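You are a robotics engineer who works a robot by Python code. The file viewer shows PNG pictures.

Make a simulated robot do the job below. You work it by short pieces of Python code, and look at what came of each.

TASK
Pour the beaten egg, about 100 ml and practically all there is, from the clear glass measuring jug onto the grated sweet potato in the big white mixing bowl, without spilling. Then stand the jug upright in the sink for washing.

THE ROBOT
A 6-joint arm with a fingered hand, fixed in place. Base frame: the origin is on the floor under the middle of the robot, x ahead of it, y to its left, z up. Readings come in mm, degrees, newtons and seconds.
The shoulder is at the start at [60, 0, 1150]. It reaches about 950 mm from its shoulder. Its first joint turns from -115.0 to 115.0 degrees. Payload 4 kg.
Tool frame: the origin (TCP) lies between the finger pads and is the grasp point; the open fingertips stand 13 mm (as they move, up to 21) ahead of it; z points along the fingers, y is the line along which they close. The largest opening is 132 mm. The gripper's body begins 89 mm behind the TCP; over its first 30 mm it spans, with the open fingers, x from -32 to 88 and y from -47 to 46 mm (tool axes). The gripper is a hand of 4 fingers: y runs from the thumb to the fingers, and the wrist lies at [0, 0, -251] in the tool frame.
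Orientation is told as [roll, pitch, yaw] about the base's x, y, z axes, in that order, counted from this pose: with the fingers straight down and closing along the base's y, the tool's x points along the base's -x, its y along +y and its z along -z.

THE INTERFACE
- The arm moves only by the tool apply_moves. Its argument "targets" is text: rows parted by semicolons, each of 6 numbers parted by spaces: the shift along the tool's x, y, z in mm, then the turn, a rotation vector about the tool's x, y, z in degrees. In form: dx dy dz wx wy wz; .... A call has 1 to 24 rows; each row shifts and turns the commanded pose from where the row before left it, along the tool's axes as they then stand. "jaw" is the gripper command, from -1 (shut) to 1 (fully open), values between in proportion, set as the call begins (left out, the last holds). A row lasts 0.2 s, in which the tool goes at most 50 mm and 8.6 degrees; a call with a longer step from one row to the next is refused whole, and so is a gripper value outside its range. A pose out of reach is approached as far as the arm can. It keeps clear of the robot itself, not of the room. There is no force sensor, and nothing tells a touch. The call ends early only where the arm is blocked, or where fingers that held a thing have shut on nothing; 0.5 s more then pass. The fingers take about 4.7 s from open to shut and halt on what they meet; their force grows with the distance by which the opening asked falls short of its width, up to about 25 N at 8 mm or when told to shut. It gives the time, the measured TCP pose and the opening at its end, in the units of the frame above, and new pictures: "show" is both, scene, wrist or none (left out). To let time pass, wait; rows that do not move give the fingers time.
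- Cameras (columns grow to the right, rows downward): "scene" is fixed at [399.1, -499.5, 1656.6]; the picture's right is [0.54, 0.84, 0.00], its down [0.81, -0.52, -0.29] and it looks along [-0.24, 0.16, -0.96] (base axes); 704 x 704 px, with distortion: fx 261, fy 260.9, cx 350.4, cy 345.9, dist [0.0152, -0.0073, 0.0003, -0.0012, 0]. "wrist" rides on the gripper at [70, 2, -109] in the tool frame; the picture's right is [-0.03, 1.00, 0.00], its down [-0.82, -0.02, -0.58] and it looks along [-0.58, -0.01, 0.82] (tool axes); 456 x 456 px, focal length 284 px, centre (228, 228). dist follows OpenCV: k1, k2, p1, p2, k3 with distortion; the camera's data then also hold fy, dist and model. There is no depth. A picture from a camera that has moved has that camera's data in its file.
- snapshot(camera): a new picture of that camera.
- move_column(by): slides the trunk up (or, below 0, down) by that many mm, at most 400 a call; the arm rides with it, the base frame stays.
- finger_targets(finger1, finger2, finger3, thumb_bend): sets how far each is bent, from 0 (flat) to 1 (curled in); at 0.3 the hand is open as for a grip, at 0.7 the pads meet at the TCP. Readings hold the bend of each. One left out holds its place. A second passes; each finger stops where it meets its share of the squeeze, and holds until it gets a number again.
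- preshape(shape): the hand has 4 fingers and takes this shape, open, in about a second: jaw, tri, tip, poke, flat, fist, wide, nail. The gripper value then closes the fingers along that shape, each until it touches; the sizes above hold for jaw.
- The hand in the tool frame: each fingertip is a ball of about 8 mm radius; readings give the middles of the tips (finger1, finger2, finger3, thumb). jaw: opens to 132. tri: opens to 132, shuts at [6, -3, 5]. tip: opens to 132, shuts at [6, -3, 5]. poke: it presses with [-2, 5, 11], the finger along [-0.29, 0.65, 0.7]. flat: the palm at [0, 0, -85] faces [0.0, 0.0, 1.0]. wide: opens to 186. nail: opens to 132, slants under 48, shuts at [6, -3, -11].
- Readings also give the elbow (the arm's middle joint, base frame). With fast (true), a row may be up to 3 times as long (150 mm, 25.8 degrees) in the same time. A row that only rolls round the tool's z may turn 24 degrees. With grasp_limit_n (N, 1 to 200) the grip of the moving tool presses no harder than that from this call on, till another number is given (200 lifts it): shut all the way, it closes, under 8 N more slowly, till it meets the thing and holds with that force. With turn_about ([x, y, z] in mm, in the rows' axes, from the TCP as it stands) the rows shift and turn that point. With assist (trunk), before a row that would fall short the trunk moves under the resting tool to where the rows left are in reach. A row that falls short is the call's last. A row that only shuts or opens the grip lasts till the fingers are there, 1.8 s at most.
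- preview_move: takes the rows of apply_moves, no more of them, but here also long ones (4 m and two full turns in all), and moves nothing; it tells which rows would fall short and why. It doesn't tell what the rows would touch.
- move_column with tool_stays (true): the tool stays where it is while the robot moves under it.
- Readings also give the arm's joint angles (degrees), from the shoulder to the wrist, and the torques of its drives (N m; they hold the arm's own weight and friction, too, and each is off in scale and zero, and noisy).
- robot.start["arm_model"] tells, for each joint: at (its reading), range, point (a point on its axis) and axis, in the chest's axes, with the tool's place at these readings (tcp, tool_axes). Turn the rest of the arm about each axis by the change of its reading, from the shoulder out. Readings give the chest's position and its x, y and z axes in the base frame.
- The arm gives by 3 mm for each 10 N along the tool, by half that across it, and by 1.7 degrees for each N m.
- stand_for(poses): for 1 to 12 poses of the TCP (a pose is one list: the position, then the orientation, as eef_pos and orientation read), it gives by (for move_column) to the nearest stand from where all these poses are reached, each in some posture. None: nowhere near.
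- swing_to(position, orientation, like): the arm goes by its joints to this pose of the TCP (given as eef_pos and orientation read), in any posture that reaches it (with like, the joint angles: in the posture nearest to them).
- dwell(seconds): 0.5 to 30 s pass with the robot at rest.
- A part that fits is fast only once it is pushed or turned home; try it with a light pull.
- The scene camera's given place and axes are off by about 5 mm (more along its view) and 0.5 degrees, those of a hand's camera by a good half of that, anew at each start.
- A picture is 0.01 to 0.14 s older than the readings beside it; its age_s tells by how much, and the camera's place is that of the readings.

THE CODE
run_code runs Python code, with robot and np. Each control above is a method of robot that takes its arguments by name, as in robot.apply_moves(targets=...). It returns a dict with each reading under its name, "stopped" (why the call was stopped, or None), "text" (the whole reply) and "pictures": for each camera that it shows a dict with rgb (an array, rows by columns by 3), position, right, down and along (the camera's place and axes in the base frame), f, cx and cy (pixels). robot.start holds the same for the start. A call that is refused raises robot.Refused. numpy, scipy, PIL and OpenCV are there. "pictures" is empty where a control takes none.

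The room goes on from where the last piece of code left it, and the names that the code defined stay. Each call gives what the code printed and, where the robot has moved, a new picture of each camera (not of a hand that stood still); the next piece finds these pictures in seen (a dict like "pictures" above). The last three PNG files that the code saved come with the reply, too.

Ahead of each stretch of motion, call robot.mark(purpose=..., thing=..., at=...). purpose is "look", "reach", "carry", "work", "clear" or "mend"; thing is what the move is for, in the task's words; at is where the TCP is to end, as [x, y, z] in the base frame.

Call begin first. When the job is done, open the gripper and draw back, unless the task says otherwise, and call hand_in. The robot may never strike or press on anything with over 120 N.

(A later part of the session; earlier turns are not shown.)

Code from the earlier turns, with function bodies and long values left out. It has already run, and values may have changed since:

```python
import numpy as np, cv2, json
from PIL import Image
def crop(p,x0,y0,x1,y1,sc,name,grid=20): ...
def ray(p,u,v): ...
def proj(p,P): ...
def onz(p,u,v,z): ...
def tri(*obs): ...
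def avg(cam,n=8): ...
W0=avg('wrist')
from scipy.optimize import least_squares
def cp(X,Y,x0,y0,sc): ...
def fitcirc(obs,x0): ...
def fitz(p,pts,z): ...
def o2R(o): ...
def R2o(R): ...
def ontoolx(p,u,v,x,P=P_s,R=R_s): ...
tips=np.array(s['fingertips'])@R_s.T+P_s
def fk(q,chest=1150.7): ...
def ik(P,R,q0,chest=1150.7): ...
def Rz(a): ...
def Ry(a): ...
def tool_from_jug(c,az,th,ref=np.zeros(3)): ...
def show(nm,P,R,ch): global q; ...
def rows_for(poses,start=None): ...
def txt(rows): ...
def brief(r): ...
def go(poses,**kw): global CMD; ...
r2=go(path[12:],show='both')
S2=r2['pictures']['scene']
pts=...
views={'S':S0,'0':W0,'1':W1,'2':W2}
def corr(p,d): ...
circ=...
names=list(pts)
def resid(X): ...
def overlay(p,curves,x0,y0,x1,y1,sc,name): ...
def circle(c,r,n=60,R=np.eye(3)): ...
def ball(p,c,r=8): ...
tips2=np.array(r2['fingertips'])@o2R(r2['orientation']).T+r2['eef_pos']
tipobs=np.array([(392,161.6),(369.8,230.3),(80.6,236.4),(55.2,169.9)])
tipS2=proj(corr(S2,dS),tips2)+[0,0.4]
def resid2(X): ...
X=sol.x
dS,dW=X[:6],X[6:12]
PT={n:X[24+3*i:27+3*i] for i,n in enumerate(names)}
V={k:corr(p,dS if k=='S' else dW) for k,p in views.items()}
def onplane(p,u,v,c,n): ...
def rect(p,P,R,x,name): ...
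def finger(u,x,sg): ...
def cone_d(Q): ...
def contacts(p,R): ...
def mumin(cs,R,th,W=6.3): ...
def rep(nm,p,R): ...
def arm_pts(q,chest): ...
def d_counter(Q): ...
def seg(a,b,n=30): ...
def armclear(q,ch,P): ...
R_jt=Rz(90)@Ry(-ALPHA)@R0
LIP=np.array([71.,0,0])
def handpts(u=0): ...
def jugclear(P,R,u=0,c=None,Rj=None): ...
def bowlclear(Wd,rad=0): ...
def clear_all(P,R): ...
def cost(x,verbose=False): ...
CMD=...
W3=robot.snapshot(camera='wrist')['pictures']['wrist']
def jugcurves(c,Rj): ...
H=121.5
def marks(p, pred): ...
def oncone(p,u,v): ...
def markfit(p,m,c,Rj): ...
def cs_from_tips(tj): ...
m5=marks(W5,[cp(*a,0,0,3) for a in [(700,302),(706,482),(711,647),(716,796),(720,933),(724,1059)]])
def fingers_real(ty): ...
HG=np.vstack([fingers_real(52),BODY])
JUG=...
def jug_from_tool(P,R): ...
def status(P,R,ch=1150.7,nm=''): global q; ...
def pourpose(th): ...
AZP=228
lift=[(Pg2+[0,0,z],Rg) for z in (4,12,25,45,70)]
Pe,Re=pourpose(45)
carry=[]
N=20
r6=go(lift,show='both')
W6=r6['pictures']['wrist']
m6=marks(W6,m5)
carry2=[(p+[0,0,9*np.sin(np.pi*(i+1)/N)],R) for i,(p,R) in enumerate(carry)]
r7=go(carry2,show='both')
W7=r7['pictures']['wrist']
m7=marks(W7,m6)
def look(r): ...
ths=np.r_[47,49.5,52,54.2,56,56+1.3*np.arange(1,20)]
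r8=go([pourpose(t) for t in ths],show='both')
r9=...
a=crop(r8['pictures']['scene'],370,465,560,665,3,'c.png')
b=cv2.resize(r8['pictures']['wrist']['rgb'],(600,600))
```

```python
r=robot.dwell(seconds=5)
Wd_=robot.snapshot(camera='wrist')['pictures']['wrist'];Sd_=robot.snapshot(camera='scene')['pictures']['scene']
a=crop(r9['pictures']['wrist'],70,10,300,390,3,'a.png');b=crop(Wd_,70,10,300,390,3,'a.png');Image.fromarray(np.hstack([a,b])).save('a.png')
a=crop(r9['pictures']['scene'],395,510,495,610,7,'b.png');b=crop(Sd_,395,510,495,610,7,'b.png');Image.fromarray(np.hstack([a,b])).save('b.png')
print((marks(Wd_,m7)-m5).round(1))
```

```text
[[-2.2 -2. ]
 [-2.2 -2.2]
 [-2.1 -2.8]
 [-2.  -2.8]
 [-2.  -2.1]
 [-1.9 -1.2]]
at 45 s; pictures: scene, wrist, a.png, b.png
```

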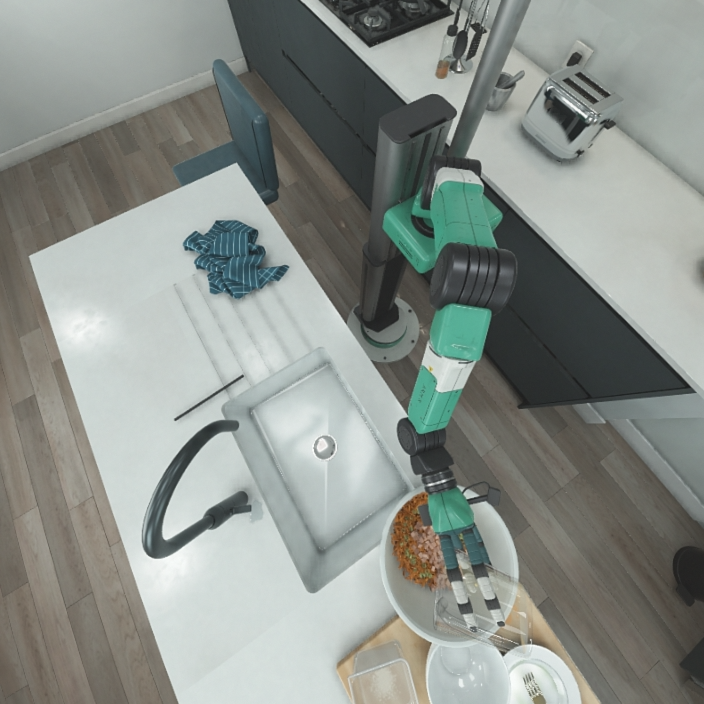

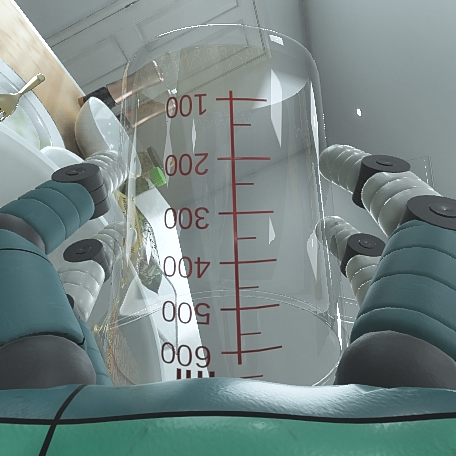

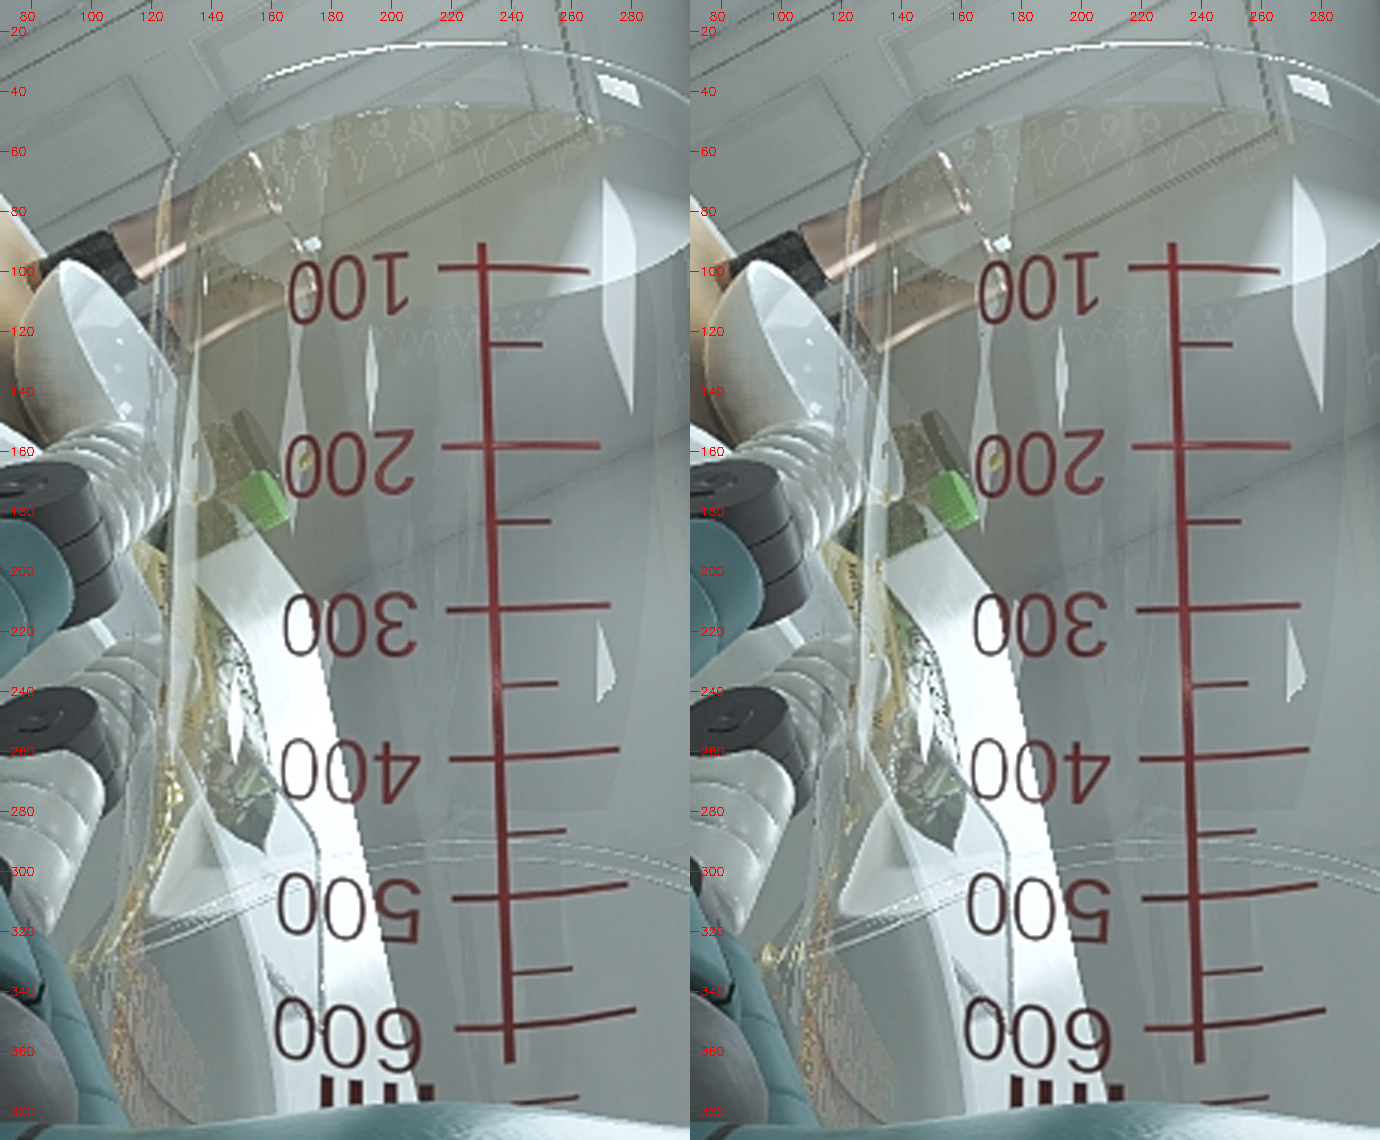

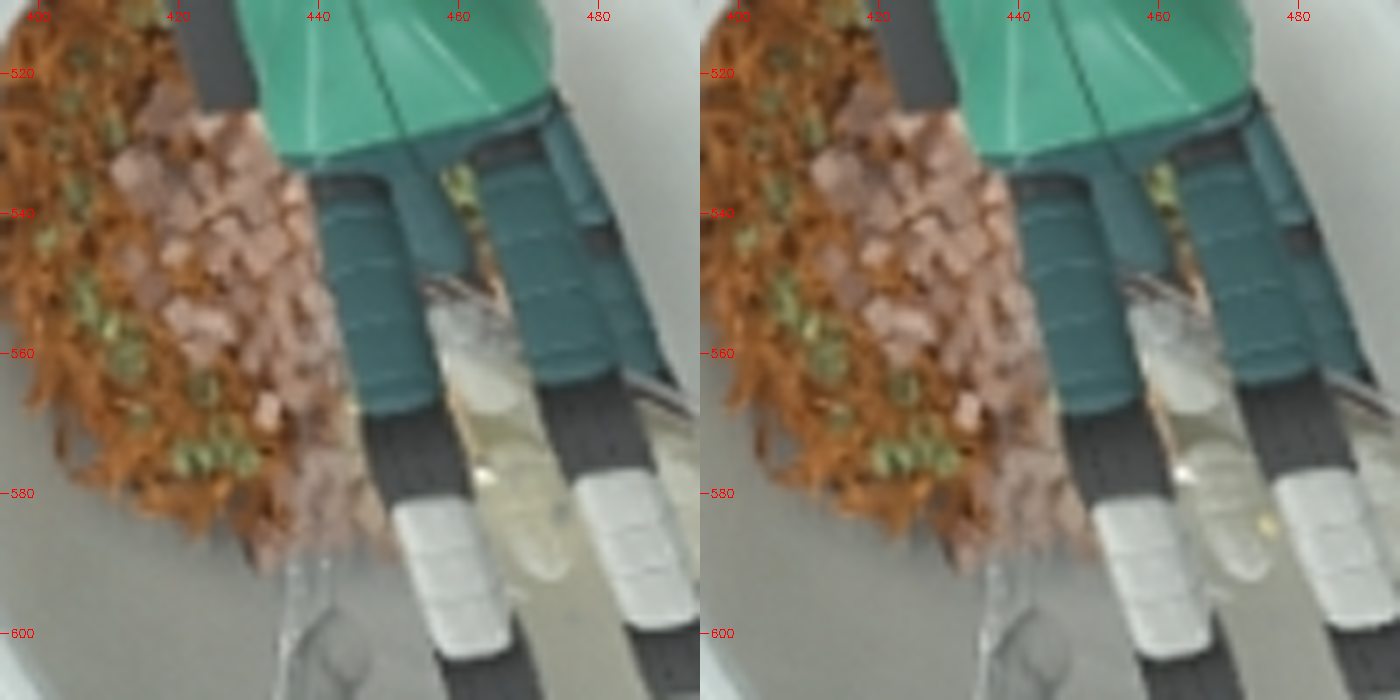

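```python
def forearm(q,ch,a=33,b=36):
    A=arm_pts(q,ch);w=A[5];fd=(A[4]-w)/np.linalg.norm(A[4]-w);e1=A['ax6']/np.linalg.norm(A['ax6']);e2=np.cross(fd,e1)
    edges=np.vstack([seg(w+45*fd,w+300*fd,40)+i*a*e1+j*b*e2 for i in(-1,1) for j in(-1,1)])
    cyl=np.vstack([circle(w+i*45*e1,42,40,np.c_[e2,fd,e1]) for i in(-1,1)])
    return edges,cyl
ims=[]
for rr,box in [(r2,(440,200,640,540)),(r7,(400,200,600,540))]:
    e,c=forearm(rr['joint angles'],1150.7)
    overlay(corr(rr['pictures']['scene'],dS),[(e,(255,0,0)),(c,(255,255,0))],*box,3,'a.png');ims.append(np.array(Image.open('a.png')))
Image.fromarray(np.hstack(ims)).save('a.png')
ims=[]
for k,(u,v),hw in [('S',(325,447),20),('0',(134,167),24),('1',(234,153),24),('2',(347,42),40)]:
    overlay(V[k],[(circle(PT['drain'],44),(255,0,0))],u-hw,v-hw,u+hw,v+hw,480//(2*hw),'b.png');ims.append(np.array(Image.open('b.png')))
Image.fromarray(np.vstack([np.hstack(ims[:2]),np.hstack(ims[2:])])).save('b.png')
g=Sd_['rgb'][330:610,210:440].astype(float);g=np.clip((g-150)*3,0,255).astype(np.uint8);Image.fromarray(cv2.resize(g,None,fx=4,fy=4,interpolation=cv2.INTER_CUBIC)).save('c.png')
```

```text
at 45 s; pictures: a.png, b.png, c.png
```

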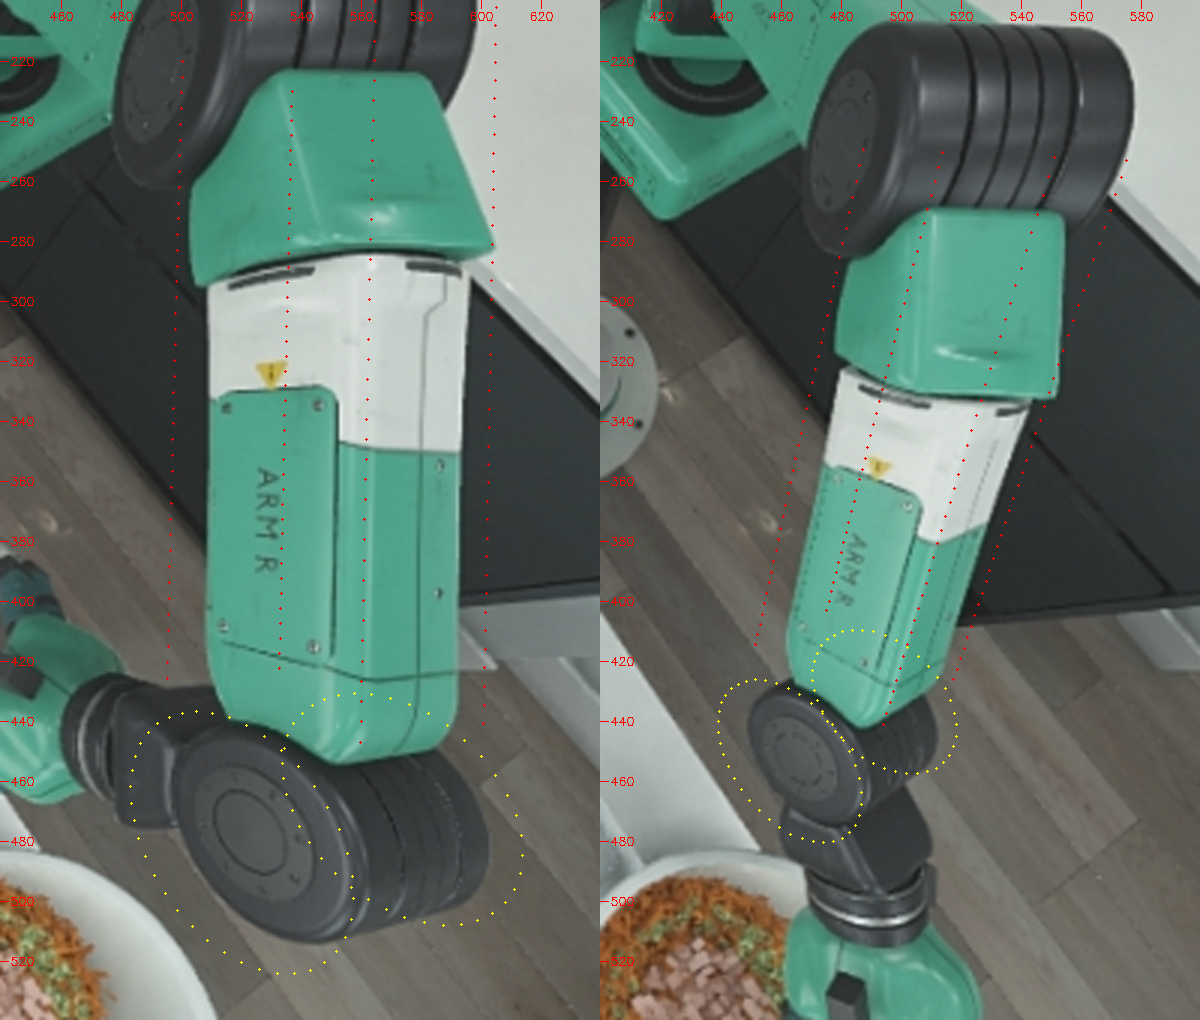

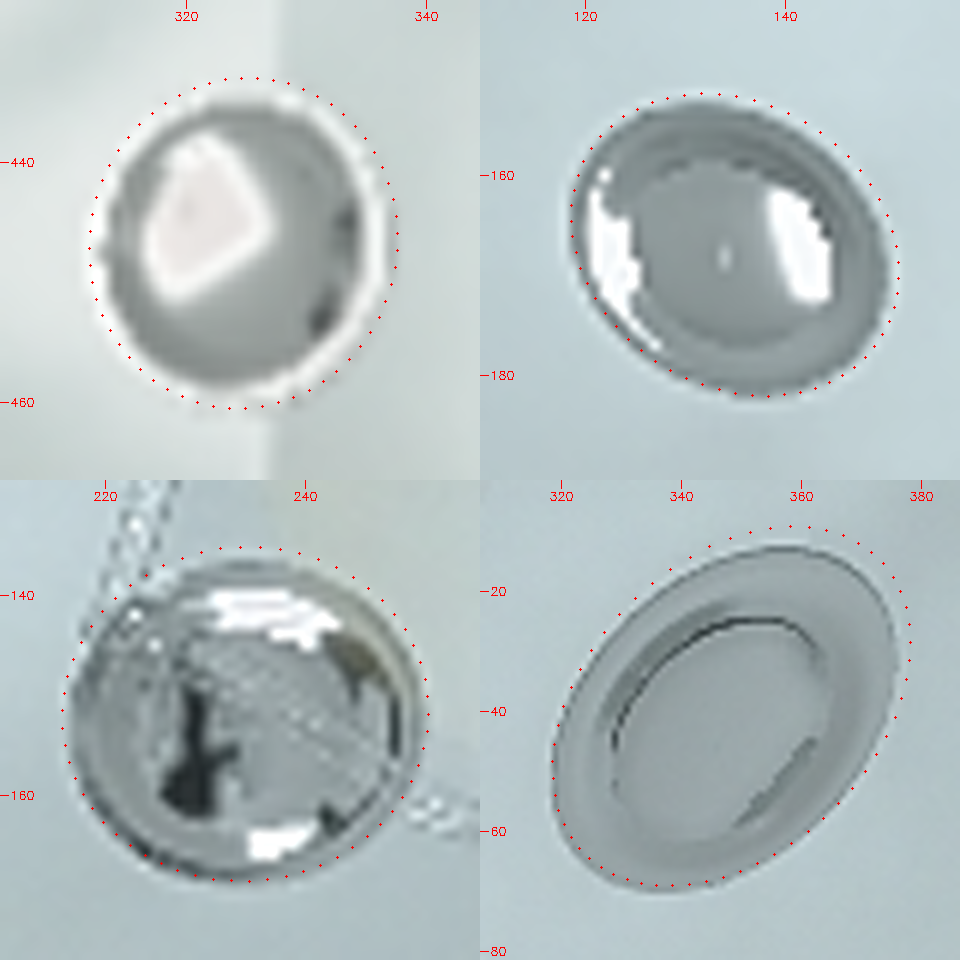

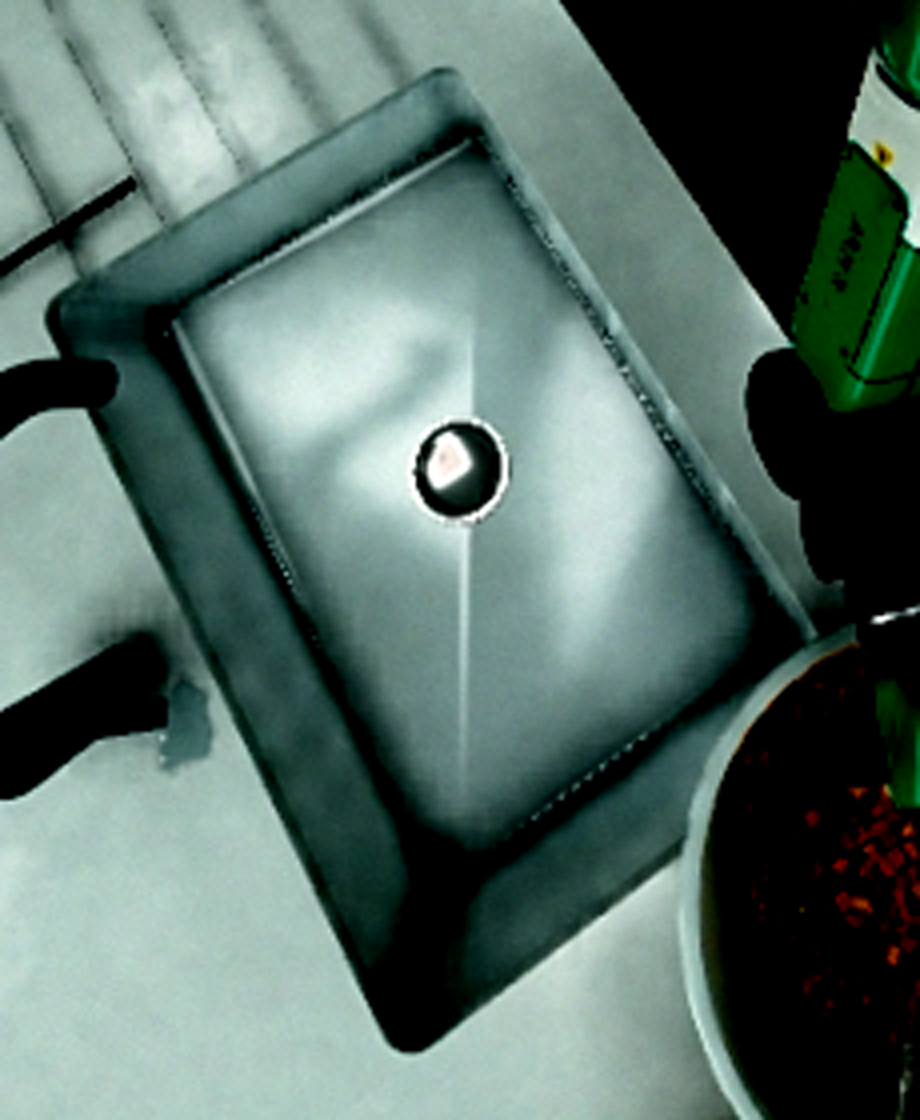

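```python
views['3']=W3
circ['rim'][0].append(('3',[cp(*a,100,10,4) for a in [(470,1106),(300,1088),(700,1085),(837,995),(500,915),(300,928),(720,925)]]))
circ['egg'][0].append(('3',[cp(*a,100,10,4) for a in [(480,329),(320,344),(650,341),(215,405),(740,398),(480,468),(320,455),(650,448)]]))
circ['ring']=([('0',[cp(x-480,y,110,143,10) for x,y in [(700,101),(820,150),(890,275),(860,360),(760,394),(640,350),(571,225),(605,135)]]),
 ('1',[cp(x,y-480,210,129,10) for x,y in [(250,559),(375,605),(422,715),(365,838),(240,882),(115,835),(70,725),(135,598)]]),
 ('2',[cp(x-480,y-480,307,2,6) for x,y in [(790,547),(870,580),(900,665),(825,815),(670,893),(580,860),(553,780),(640,612)]])],[425,-622,706,42])
circ['base']=([('3',[cp(*a,100,10,4) for a in [(470,98),(350,110),(240,160),(600,108),(700,152)]]),('0',[cp(*a,160,185,9) for a in [(440,119),(340,160),(550,152)]]),('1',[cp(*a,205,35,6) for a in [(400,90),(300,125),(235,195)]])],[449,-407,912,42])
nc=len(circ);o_=12+4*nc
def resid3(X):
    V={k:corr(p,X[:6] if k=='S' else X[6:12]) for k,p in views.items()}
    out=list(X[:6]/[4,4,7,.4,.4,.4])+list(X[6:12]/[2.5,2.5,4,.25,.25,.25])
    for i,(n,(obs,_)) in enumerate(circ.items()):
        c=X[12+4*i:16+4*i];C=circle(c[:3],c[3],240)
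        for k,pp in obs:
            U=proj(V[k],C);D=np.roll(U,-1,0)-U
            for uv in pp:
                t=np.clip(((uv-U)*D).sum(1)/(D*D).sum(1),0,1);E=uv-U-t[:,None]*D;j=np.argmin((E*E).sum(1))
                out.append(np.sign(D[j,0]*E[j,1]-D[j,1]*E[j,0])*np.linalg.norm(E[j])/(1.5 if n=='rim' else 1))
    for i,n in enumerate(names):
        for k,u,v in pts[n]: out+=list((proj(V[k],X[o_+3*i:o_+3+3*i])[0]-[u,v])/(0.7 if n not in('hend','outlet','drain') else 2))
    return np.r_[out,((proj(corr(W0,X[6:12]),tips)-tipobs)/2).ravel(),((proj(corr(S2,X[:6]),tips2)-tipS2)/1)[:3].ravel()]
X3=least_squares(resid3,np.r_[X[:24],circ['ring'][1],circ['base'][1],X[24:]],loss='soft_l1',max_nfev=25).x
print(X3[:12].round(2))
for i,n in enumerate(circ): print(n,X3[12+4*i:16+4*i].round(1))
for i,n in enumerate(names): print(n,X3[o_+3*i:o_+3+3*i].round(1))
FLOOR=707
for cx,cy,az in [(530,-622,255),(530,-622,262),(525,-600,265),(535,-640,255),(520,-580,270),(520,-570,275)]:
    for ch in (1150.7,1050):
        P,R=tool_from_jug([cx,cy,FLOOR+H],az,0);qq,e=ik(P,R,[70,85,0,55,-80,-50,-50],ch);ed,cy_=forearm(qq,ch)
        print((cx,cy,az),ch,qq.round(),(P-251*R[:,2]).round(),round(d_counter(ed).min()),round(d_counter(cy_).min()),armclear(qq,ch,P))
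```

```text
[-1.27  7.01 -8.36 -0.32 -0.15 -0.3   1.46  2.07 -3.43 -0.05  0.34 -0.37]
rim [ 448.9 -407.  1031.5   58.5]
egg [ 448.2 -406.7  937.2   41.3]
bowl [ 730.2 -478.8 1038.8  137.2]
ring [ 423.8 -621.6  704.2   42.8]
base [ 448.5 -406.7  910.1   40.6]
drain [ 424.9 -623.1  698.8]
spout [ 383.9 -437.  1033.1]
stickA [ 128.2 -694.9  913.5]
stickB [ 138.6 -910.5  912.8]
cornerA [-605.7 -364.   917.4]
cornerB [ -606.4 -1116.2   915.9]
outlet [ 284.2 -704.6 1113.6]
hend [ 530.8 -368.8  946.1]
(530, -622, 255) 1150.7 [ 66.  96.   0.  40. -82. -44. -40.] [ 310. -565.  879.] 23 51 {'fore': 62, 'elb': 157, 'wr': 113, 'hand': 113, 'tap': 260}
(530, -622, 255) 1050 [ 66.  80.   0.  58. -80. -45. -43.] [ 310. -565.  879.] 27 51 {'fore': 65, 'elb': 165, 'wr': 113, 'hand': 113, 'tap': 256}
(530, -622, 262) 1150.7 [  68.  107.    0.   13. -102.  -52.  -18.] [ 304. -592.  879.] 0 77 {'fore': 44, 'elb': 87, 'wr': 133, 'hand': 133, 'tap': 260}
(530, -622, 262) 1050 [ 68.  84.   0.  48. -93. -50. -33.] [ 304. -592.  879.] 29 79 {'fore': 72, 'elb': 137, 'wr': 133, 'hand': 133, 'tap': 247}
(525, -600, 265) 1150.7 [ 68.  99.   0.  32. -95. -53. -33.] [ 298. -582.  879.] 20 70 {'fore': 64, 'elb': 135, 'wr': 127, 'hand': 127, 'tap': 255}
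(525, -600, 265) 1050 [ 68.  82.   0.  53. -92. -52. -38.] [ 298. -582.  879.] 29 69 {'fore': 72, 'elb': 152, 'wr': 127, 'hand': 127, 'tap': 249}
(535, -640, 255) 1150.7 [ 66. 103.   0.  23. -93. -44. -25.] [ 315. -583.  879.] 12 71 {'fore': 54, 'elb': 114, 'wr': 131, 'hand': 131, 'tap': 260}
(535, -640, 255) 1050 [ 66.  83.   0.  50. -86. -44. -35.] [ 315. -583.  879.] 29 69 {'fore': 69, 'elb': 143, 'wr': 131, 'hand': 131, 'tap': 251}
(520, -580, 270) 1150.7 [ 68.  99.   0.  34. -98. -57. -35.] [ 292. -582.  879.] 22 65 {'fore': 66, 'elb': 140, 'wr': 121, 'hand': 121, 'tap': 254}
(520, -580, 270) 1050 [ 68.  82.   0.  54. -95. -56. -39.] [ 292. -582.  879.] 29 66 {'fore': 73, 'elb': 154, 'wr': 121, 'hand': 121, 'tap': 249}
(520, -570, 275) 1150.7 [  69.  103.    0.   23. -104.  -62.  -29.] [ 293. -592.  879.] 13 64 {'fore': 58, 'elb': 113, 'wr': 122, 'hand': 120, 'tap': 255}
(520, -570, 275) 1050 [  69.   83.    0.   50. -100.  -60.  -36.] [ 293. -592.  879.] 29 65 {'fore': 74, 'elb': 143, 'wr': 122, 'hand': 120, 'tap': 246}
at 45 s; pictures: none, as the robot has not moved
```

```python
FLOOR=705.5;AZS=263
Pf,Rf=tool_from_jug([526,-600,FLOOR+H],AZS,0);print(Pf)
untilt=[pourpose(t) for t in (110,103,95,87,79,71,63,55)]
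a=untilt[-1][0];Pa=np.r_[Pf[:2],Pf[2]+150];N=20;tosink=[]
for i in range(1,N+1):
    t=i/N;u=.6*(.5-.5*np.cos(np.pi*t))+.4*t
    C1=a+[-70,-60,75];C2=np.r_[Pf[:2],1215]
    p=(1-u)**3*a+3*u*(1-u)**2*C1+3*u*u*(1-u)*C2+u**3*Pa
    th=55*max(0,1-i/12)**1.5;az=AZP+(AZS-AZP)*min(1,u/.8)
    tosink.append((p,Rz(az)@Ry(th)@R_jt))
q=np.array(r9['joint angles'])
for P,R in untilt+tosink:
    status(P,R);print('      tap',armclear(q,1150.7,P)['tap'])
rw=rows_for(untilt+tosink);print(np.linalg.norm(rw[:,:3],axis=1).max(),np.linalg.norm(rw[:,3:],axis=1).max())
for dz in (30,0,-8):
    status(Pf+[0,0,dz],Rf,1030);ed,cy_=forearm(q,1030);print(round(d_counter(ed).min()),round(d_counter(cy_).min()))
```

```text
[ 521.67986189 -601.29726134  763.9       ]
 [ 736. -467. 1149.] [ 42.  61.   0.  76. -29. -61.  38.] e 0 lip [ 715. -496. 1062.] bowl j/h 91 29 low 1061 cnt 146 133
      tap 374
 [ 743. -459. 1139.] [ 42.  61.   0.  76. -31. -58.  32.] e 0 lip [ 715. -496. 1058.] bowl j/h 81 29 low 1057 cnt 142 137
      tap 380
 [ 750. -451. 1131.] [ 41.  60.   0.  76. -33. -54.  26.] e 0 lip [ 715. -496. 1057.] bowl j/h 63 33 low 1056 cnt 141 144
      tap 389
 [ 757. -444. 1123.] [ 40.  59.   0.  76. -34. -49.  20.] e 0 lip [ 715. -496. 1057.] bowl j/h 48 33 low 1056 cnt 141 138
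      tap 399
 [ 762. -437. 1116.] [ 39.  58.   0.  76. -34. -45.  14.] e 0 lip [ 715. -496. 1060.] bowl j/h 37 31 low 1059 cnt 144 131
      tap 409
 [ 767. -432. 1111.] [ 38.  58.   0.  76. -34. -40.   7.] e 0 lip [ 715. -496. 1066.] bowl j/h 30 31 low 1053 cnt 138 127
      tap 421
 [ 769. -430. 1109.] [ 37.  56.   0.  76. -35. -35.   1.] e 0 lip [ 713. -498. 1076.] bowl j/h 29 31 low 1046 cnt 131 127
      tap 431
 [ 769. -430. 1110.] [ 36.  55.   0.  75. -35. -29.  -5.] e 0 lip [ 711. -500. 1090.] bowl j/h 31 29 low 1044 cnt 129 132
      tap 442
 [ 764. -434. 1116.] [ 36.  54.   0.  75. -38. -25.  -8.] e 0 lip [ 706. -507. 1106.] bowl j/h 40 30 low 1046 cnt 131 141
      tap 442
 [ 757. -440. 1122.] [ 37.  52.   0.  75. -43. -22.  -9.] e 0 lip [ 700. -515. 1123.] bowl j/h 50 35 low 1052 cnt 137 151
      tap 439
 [ 747. -448. 1130.] [ 38.  51.   0.  74. -50. -20.  -9.] e 0 lip [ 693. -524. 1141.] bowl j/h 62 42 low 1059 cnt 144 162
      tap 434
 [ 735. -457. 1138.] [ 39.  50.   0.  74. -59. -19.  -7.] e 0 lip [ 685. -533. 1158.] bowl j/h 75 50 low 1067 cnt 152 173
      tap 426
 [ 720. -468. 1146.] [ 41.  48.   0.  74. -68. -18.  -4.] e 0 lip [ 674. -544. 1175.] bowl j/h 86 58 low 1076 cnt 161 185
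      tap 414
 [ 703. -480. 1153.] [ 43.  47.   0.  75. -76. -19.  -3.] e 0 lip [ 662. -556. 1190.] bowl j/h 89 66 low 1084 cnt 169 195
      tap 399
 [ 684. -494. 1158.] [ 45.  46.   0.  75. -82. -21.  -3.] e 0 lip [ 647. -569. 1202.] bowl j/h 76 76 low 1091 cnt 176 201
      tap 380
 [ 663. -509. 1161.] [ 48.  46.   0.  75. -86. -24.  -6.] e 0 lip [ 632. -582. 1210.] bowl j/h 61 83 low 1096 cnt 182 205
      tap 358
 [ 641. -523. 1159.] [ 51.  46.   0.  76. -89. -27.  -9.] e 0 lip [ 615. -595. 1214.] bowl j/h 52 83 low 1096 cnt 184 207
      tap 333
 [ 619. -538. 1153.] [ 53.  46.   0.  76. -90. -31. -13.] e 0 lip [ 598. -608. 1212.] bowl j/h 48 85 low 1092 cnt 181 203
      tap 305
 [ 598. -552. 1142.] [ 56.  47.   0.  75. -91. -35. -18.] e 0 lip [ 581. -620. 1204.] bowl j/h 39 74 low 1083 cnt 173 194
      tap 274
 [ 579. -564. 1126.] [ 59.  50.   0.  74. -93. -39. -21.] e 0 lip [ 566. -632. 1189.] bowl j/h 23 56 low 1068 cnt 162 184
      tap 242
 [ 563. -575. 1105.] [ 62.  53.   0.  72. -94. -43. -23.] e 0 lip [ 553. -644. 1168.] bowl j/h 9 44 low 1046 cnt 149 170
      tap 209
 [ 549. -584. 1079.] [ 64.  56.   0.  69. -96. -47. -24.] e 0 lip [ 543. -653. 1142.] bowl j/h 22 42 low 1021 cnt 135 156
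      tap 178
 [ 539. -591. 1050.] [ 66.  60.   0.  67. -96. -50. -27.] e 0 lip [ 534. -660. 1114.] bowl j/h 31 42 low 992 cnt 117 138
      tap 152
 [ 531. -595. 1020.] [ 66.  63.   0.  66. -95. -50. -30.] e 0 lip [ 527. -665. 1083.] bowl j/h 35 46 low 962 cnt 92 117
      tap 139
 [ 526. -599.  989.] [ 67.  66.   0.  65. -93. -51. -33.] e 0 lip [ 522. -668. 1052.] bowl j/h 38 52 low 931 cnt 71 98
      tap 135
 [ 523. -600.  960.] [ 67.  69.   0.  64. -92. -51. -35.] e 0 lip [ 519. -669. 1023.] bowl j/h 39 55 low 902 cnt 57 84
      tap 138
 [ 522. -601.  935.] [ 67.  72.   0.  63. -91. -51. -37.] e 0 lip [ 518. -670.  998.] bowl j/h 41 57 low 876 cnt 50 77
      tap 147
 [ 522. -601.  914.] [ 67.  75.   0.  61. -90. -51. -39.] e 0 lip [ 517. -670.  977.] bowl j/h 41 57 low 856 cnt 47 74
      tap 157
31.82810799407169 8.000000000000007
 [ 522. -601.  794.] [ 67.  75.   0.  61. -90. -51. -38.] e 0 lip [ 517. -670.  857.] bowl j/h 41 57 low 736 cnt 46 60
44 61
 [ 522. -601.  764.] [ 67.  78.   0.  58. -89. -51. -40.] e 0 lip [ 517. -670.  827.] bowl j/h 41 57 low 706 cnt 46 60
26 61
 [ 522. -601.  756.] [ 67.  79.   0.  58. -89. -51. -40.] e 0 lip [ 517. -670.  819.] bowl j/h 41 57 low 698 cnt 46 60
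22 61
at 45 s; pictures: none, as the robot has not moved
```

```python
tosink=[]
for i in range(1,N+1):
    t=i/N;u=.6*(.5-.5*np.cos(np.pi*t))+.4*t
    C1=a+[-75,-65,80];C2=np.r_[Pf[:2]+[-22,-8],1260]
    p=(1-u)**3*a+3*u*(1-u)**2*C1+3*u*u*(1-u)*C2+u**3*Pa
    th=55*max(0,1-i/12)**1.5;az=AZP+(AZS-AZP)*min(1,u/.9)
    tosink.append((p,Rz(az)@Ry(th)@R_jt))
q=np.array(r9['joint angles']);cl=[];tp=[];qs=[]
for P,R in untilt+tosink:
    c,Rj=jug_from_tool(P,R);q,e=ik(P,R,q);qs.append(q)
    cl.append(min(bowlclear(JUG[:,:3]@Rj.T+c,JUG[:,3]),bowlclear(HG[:,:3]@R.T+P,HG[:,3])));tp.append(armclear(q,1150.7,P)['tap'])
print(np.round(cl),min(tp),np.abs(np.diff(qs,axis=0)).max(0).round(),np.array(qs)[:,5].max())
allp=untilt+tosink
if min(cl)>25 and min(tp)>120:
    robot.mark(purpose='carry',thing='clear glass measuring jug, to the sink',at=Pf.round().tolist())
    r10=go(allp[:8],show='both')
    if r10['stopped'] is None:
        r11=go(allp[8:],show='both');print((marks(r11['pictures']['wrist'],m6)-m5).round(1))
        crop(r11['pictures']['scene'],200,320,540,704,3,'a.png')
```

```text
[29. 29. 33. 33. 31. 30. 29. 29. 31. 36. 44. 53. 64. 75. 79. 70. 68. 68.
 60. 44. 31. 35. 38. 45. 44. 43. 43. 41.] 132 [3. 4. 0. 3. 9. 5. 6.] -17.619530667309768
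{'stopped': None, 't': 47.1, 'eef_pos': [767.1, -429.7, 1109.8], 'orientation': [72.0, -30.6, -100.0], 'gripper_width': 84.5, 'bend': [0.45, 0.42, 0.43, 0.46], 'fingertips': [[18.2, 50.4, 4.9], [-17.9, 54.0, 5.2], [-18.0, -52.2, 4.7], [18.8, -48.7, 4.4]], 'joint angles': [36.1, 54.9, 0.0, 75.9, -34.5, -29.3, -5.6], 'joint torques': [0.22, -18.41, 0.02, -11.12, 0.84, -1.77, 0.06], 'chest position': [0.9, 0.1, 1150.6]}
err [-2.   0.  -0.7] [ 0.19  0.29 -0.07]
{'stopped': None, 't': 51.6, 'eef_pos': [521.7, -602.0, 913.3], 'orientation': [-0.3, -62.8, -6.7], 'gripper_width': 84.5, 'bend': [0.45, 0.42, 0.43, 0.46], 'fingertips': [[18.2, 50.4, 4.9], [-17.9, 54.0, 5.2], [-18.0, -52.2, 4.7], [18.8, -48.7, 4.4]], 'joint angles': [67.3, 74.9, 0.0, 60.8, -90.2, -50.5, -38.3], 'joint torques': [0.01, -19.96, -0.04, -8.78, 2.01, -1.06, -0.07], 'chest position': [0.7, 0.2, 1150.7]}
err [ 0.  -0.7 -0.6] [-0.11  0.21  0.03]
[[-1.8 -2.7]
 [-1.8 -2.8]
 [-1.6 -3.9]
 [-1.7 -3.3]
 [-1.6 -2.8]
 [-1.6 -1.8]]
at 52 s; pictures: scene, wrist, a.png
```

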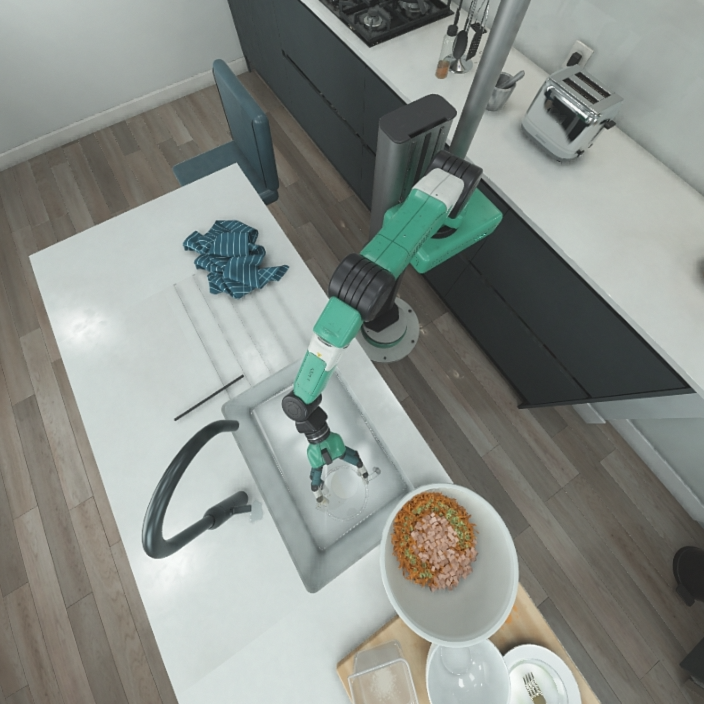

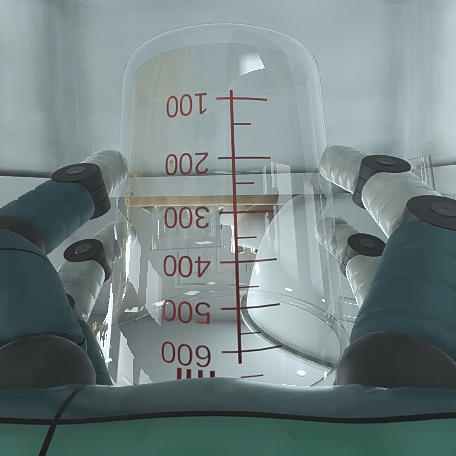

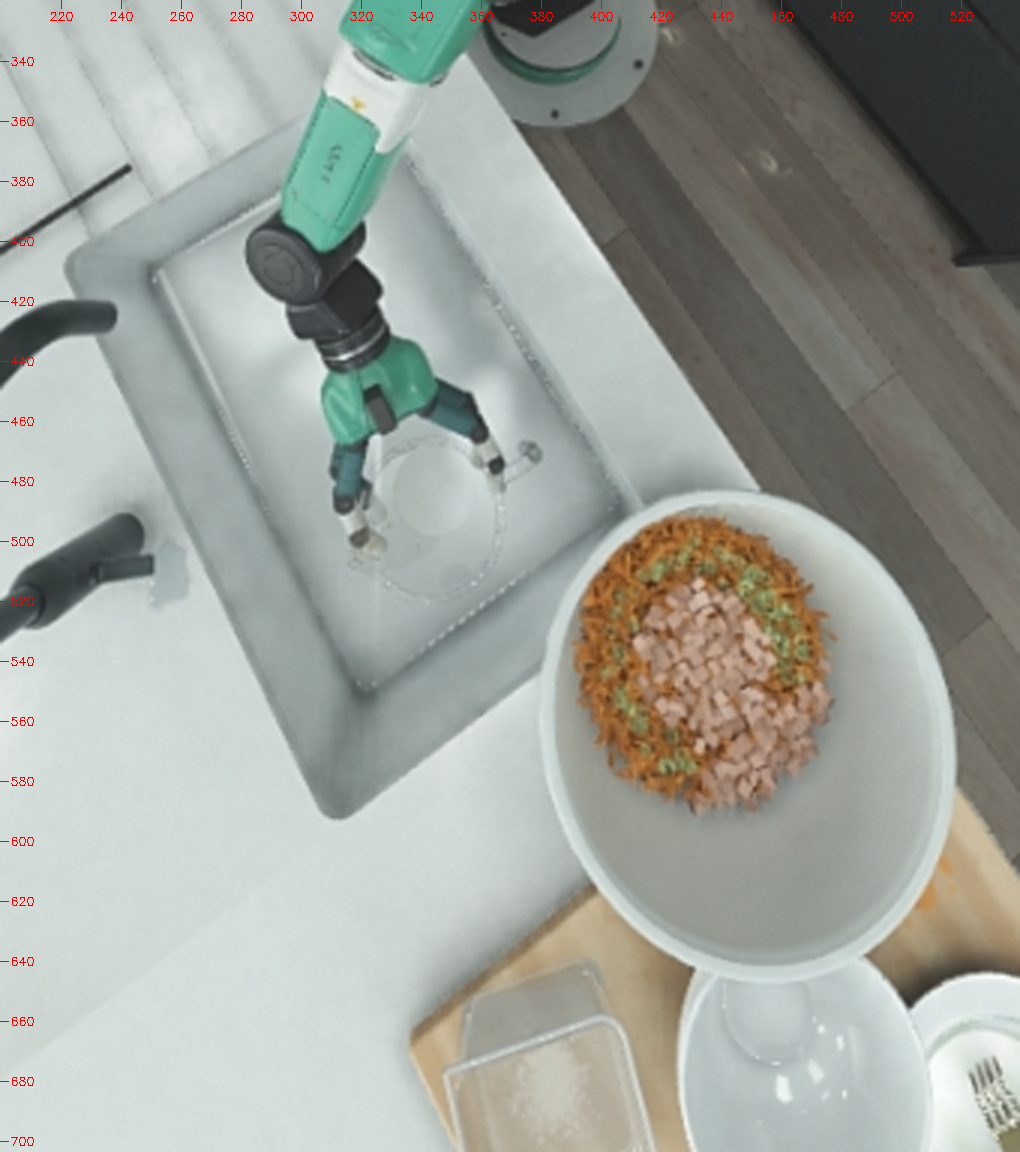

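```python
r12=robot.move_column(by=-125);brief(r12);CMD[0]=CMD[0]+[0,0,-125]
W12=robot.snapshot(camera='wrist')['pictures']['wrist'];S12=robot.snapshot(camera='scene')['pictures']['scene']
m12=marks(W12,m6);print((m12-m5).round(1))
dW3=X3[6:12]
overlay(corr(W12,dW3),[(seg([680,-790,705],[680,-450,705],60),(255,0,0)),(seg([680,-790,910],[680,-450,910],60),(255,0,0))],0,0,456,400,3,'a.png');crop(S12,200,280,460,600,3,'b.png')
```

```text
{'stopped': None, 't': 53.7, 'eef_pos': [522.1, -601.8, 789.3], 'orientation': [-0.2, -62.8, -6.9], 'gripper_width': 84.5, 'bend': [0.45, 0.42, 0.43, 0.46], 'fingertips': [[18.2, 50.4, 4.9], [-17.9, 54.0, 5.2], [-18.0, -52.2, 4.7], [18.8, -48.7, 4.4]], 'joint angles': [67.3, 74.3, 0.0, 61.3, -90.2, -50.5, -38.3], 'joint torques': [-0.13, -19.19, 0.08, -9.7, 1.88, -1.1, -0.03], 'chest position': [0.6, 0.6, 1024.0]}
[[-1.8 -2.7]
 [-1.8 -2.9]
 [-1.7 -3.7]
 [-1.8 -3.3]
 [-1.6 -2.7]
 [-1.6 -1.8]]
at 54 s; pictures: scene, wrist, a.png, b.png
```

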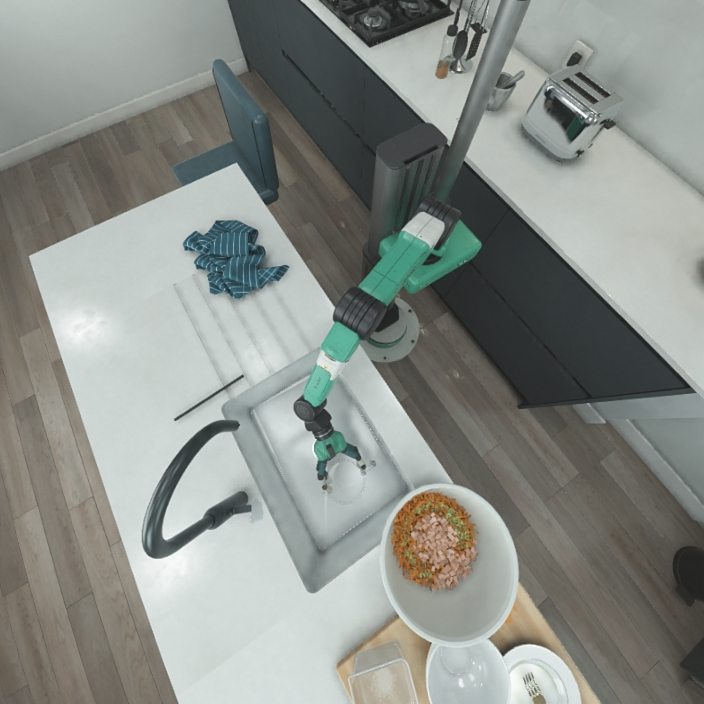

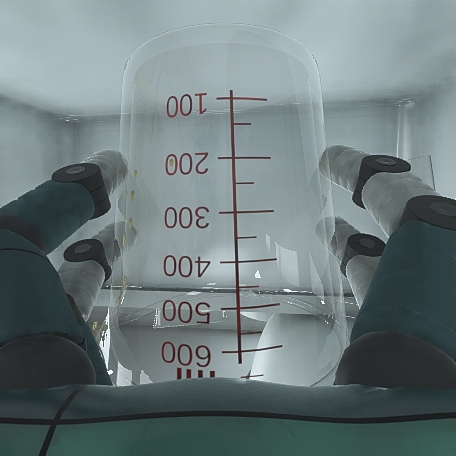

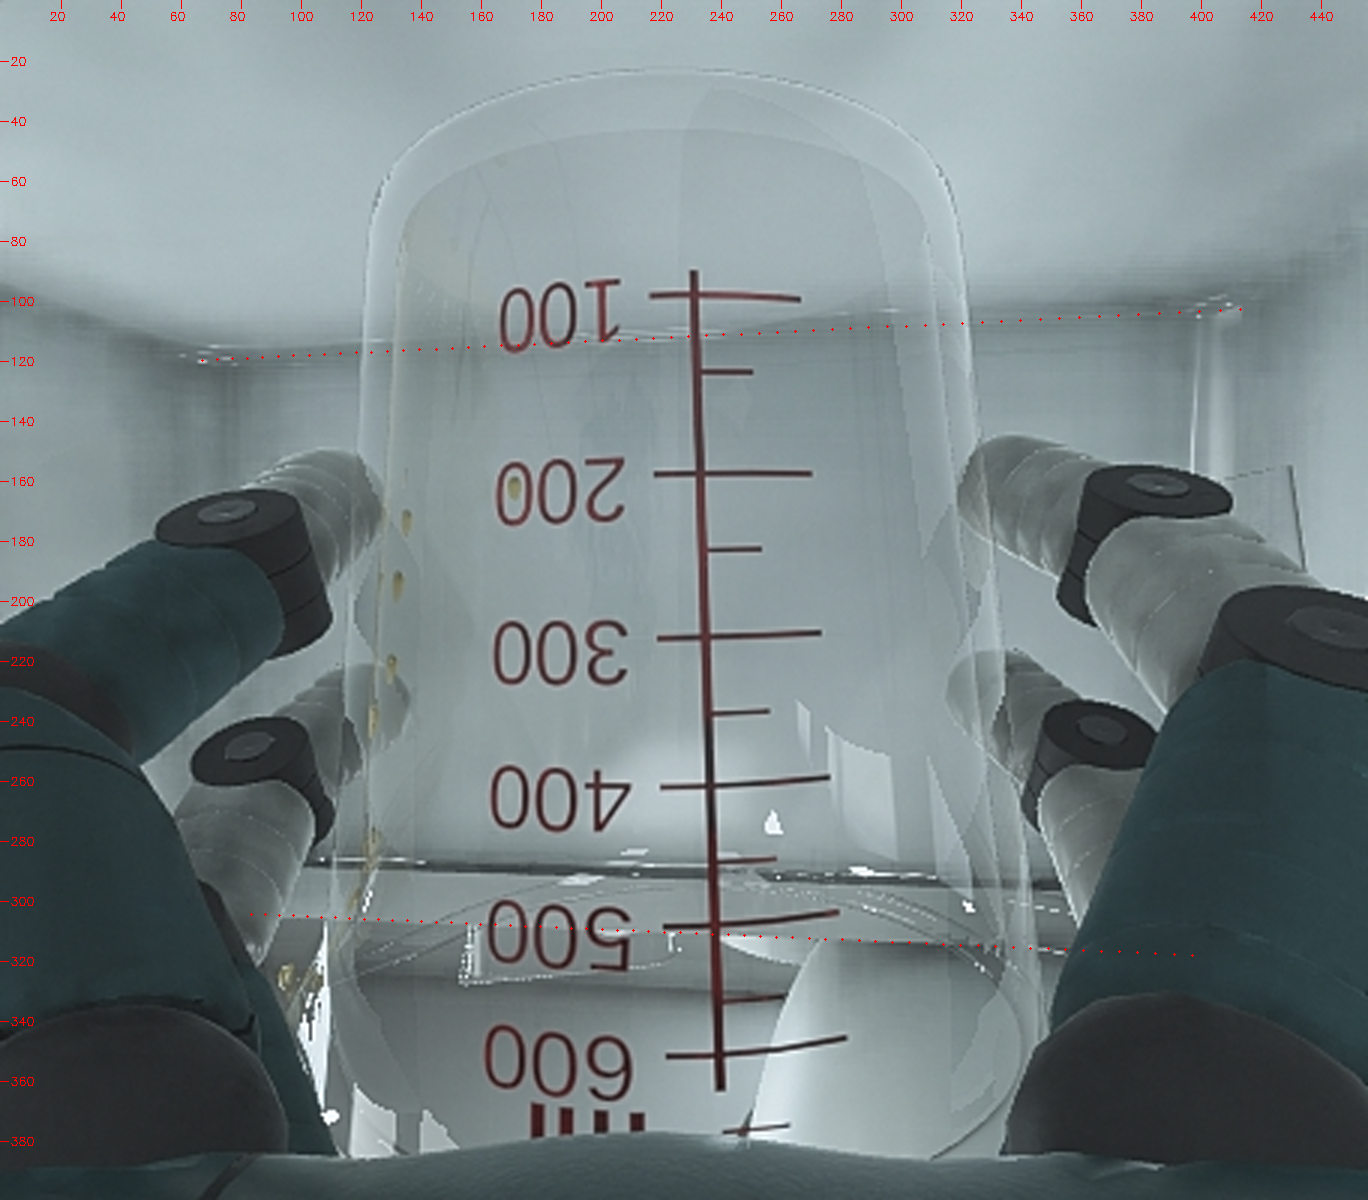

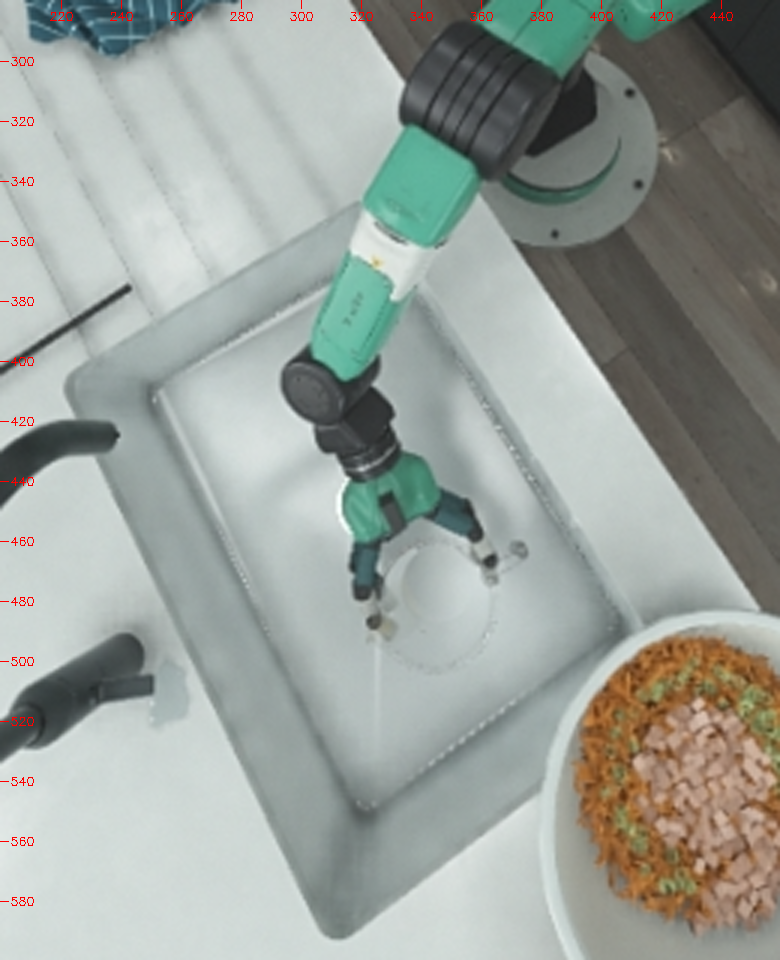

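```python
def down(dzs):
    a=CMD[0].copy();r=go([(a-[0,0,d],Rf) for d in dzs],show='wrist');m=marks(r['pictures']['wrist'],m12);print('marks',(m-m12)[[0,1,3,4]].mean(0).round(2))
    return r,(m-m12)[[0,1,3,4],1].mean()
r,dm=down([6,12,17,20,22,23.5,24.5])
for i in range(4):
    if r['stopped'] or r['joint torques'][4]<1.35 or dm>1.2: break
    r,dm=down([1.5,2.5])
```

```text
{'stopped': None, 't': 55.6, 'eef_pos': [521.9, -601.9, 765.5], 'orientation': [-0.2, -62.8, -7.0], 'gripper_width': 84.5, 'bend': [0.45, 0.42, 0.43, 0.46], 'fingertips': [[18.2, 50.4, 4.9], [-17.9, 54.0, 5.2], [-18.0, -52.2, 4.7], [18.8, -48.7, 4.4]], 'joint angles': [67.3, 77.3, 0.0, 59.2, -89.6, -50.4, -39.3], 'joint torques': [0.72, -16.14, 0.08, -4.89, 0.28, -0.36, -0.07], 'chest position': [0.3, 1.0, 1024.0]}
err [ 0.2 -0.6  1.1] [-0.07  0.21 -0.18]
marks [-0.06  2.25]
at 56 s; pictures: scene, wrist
```

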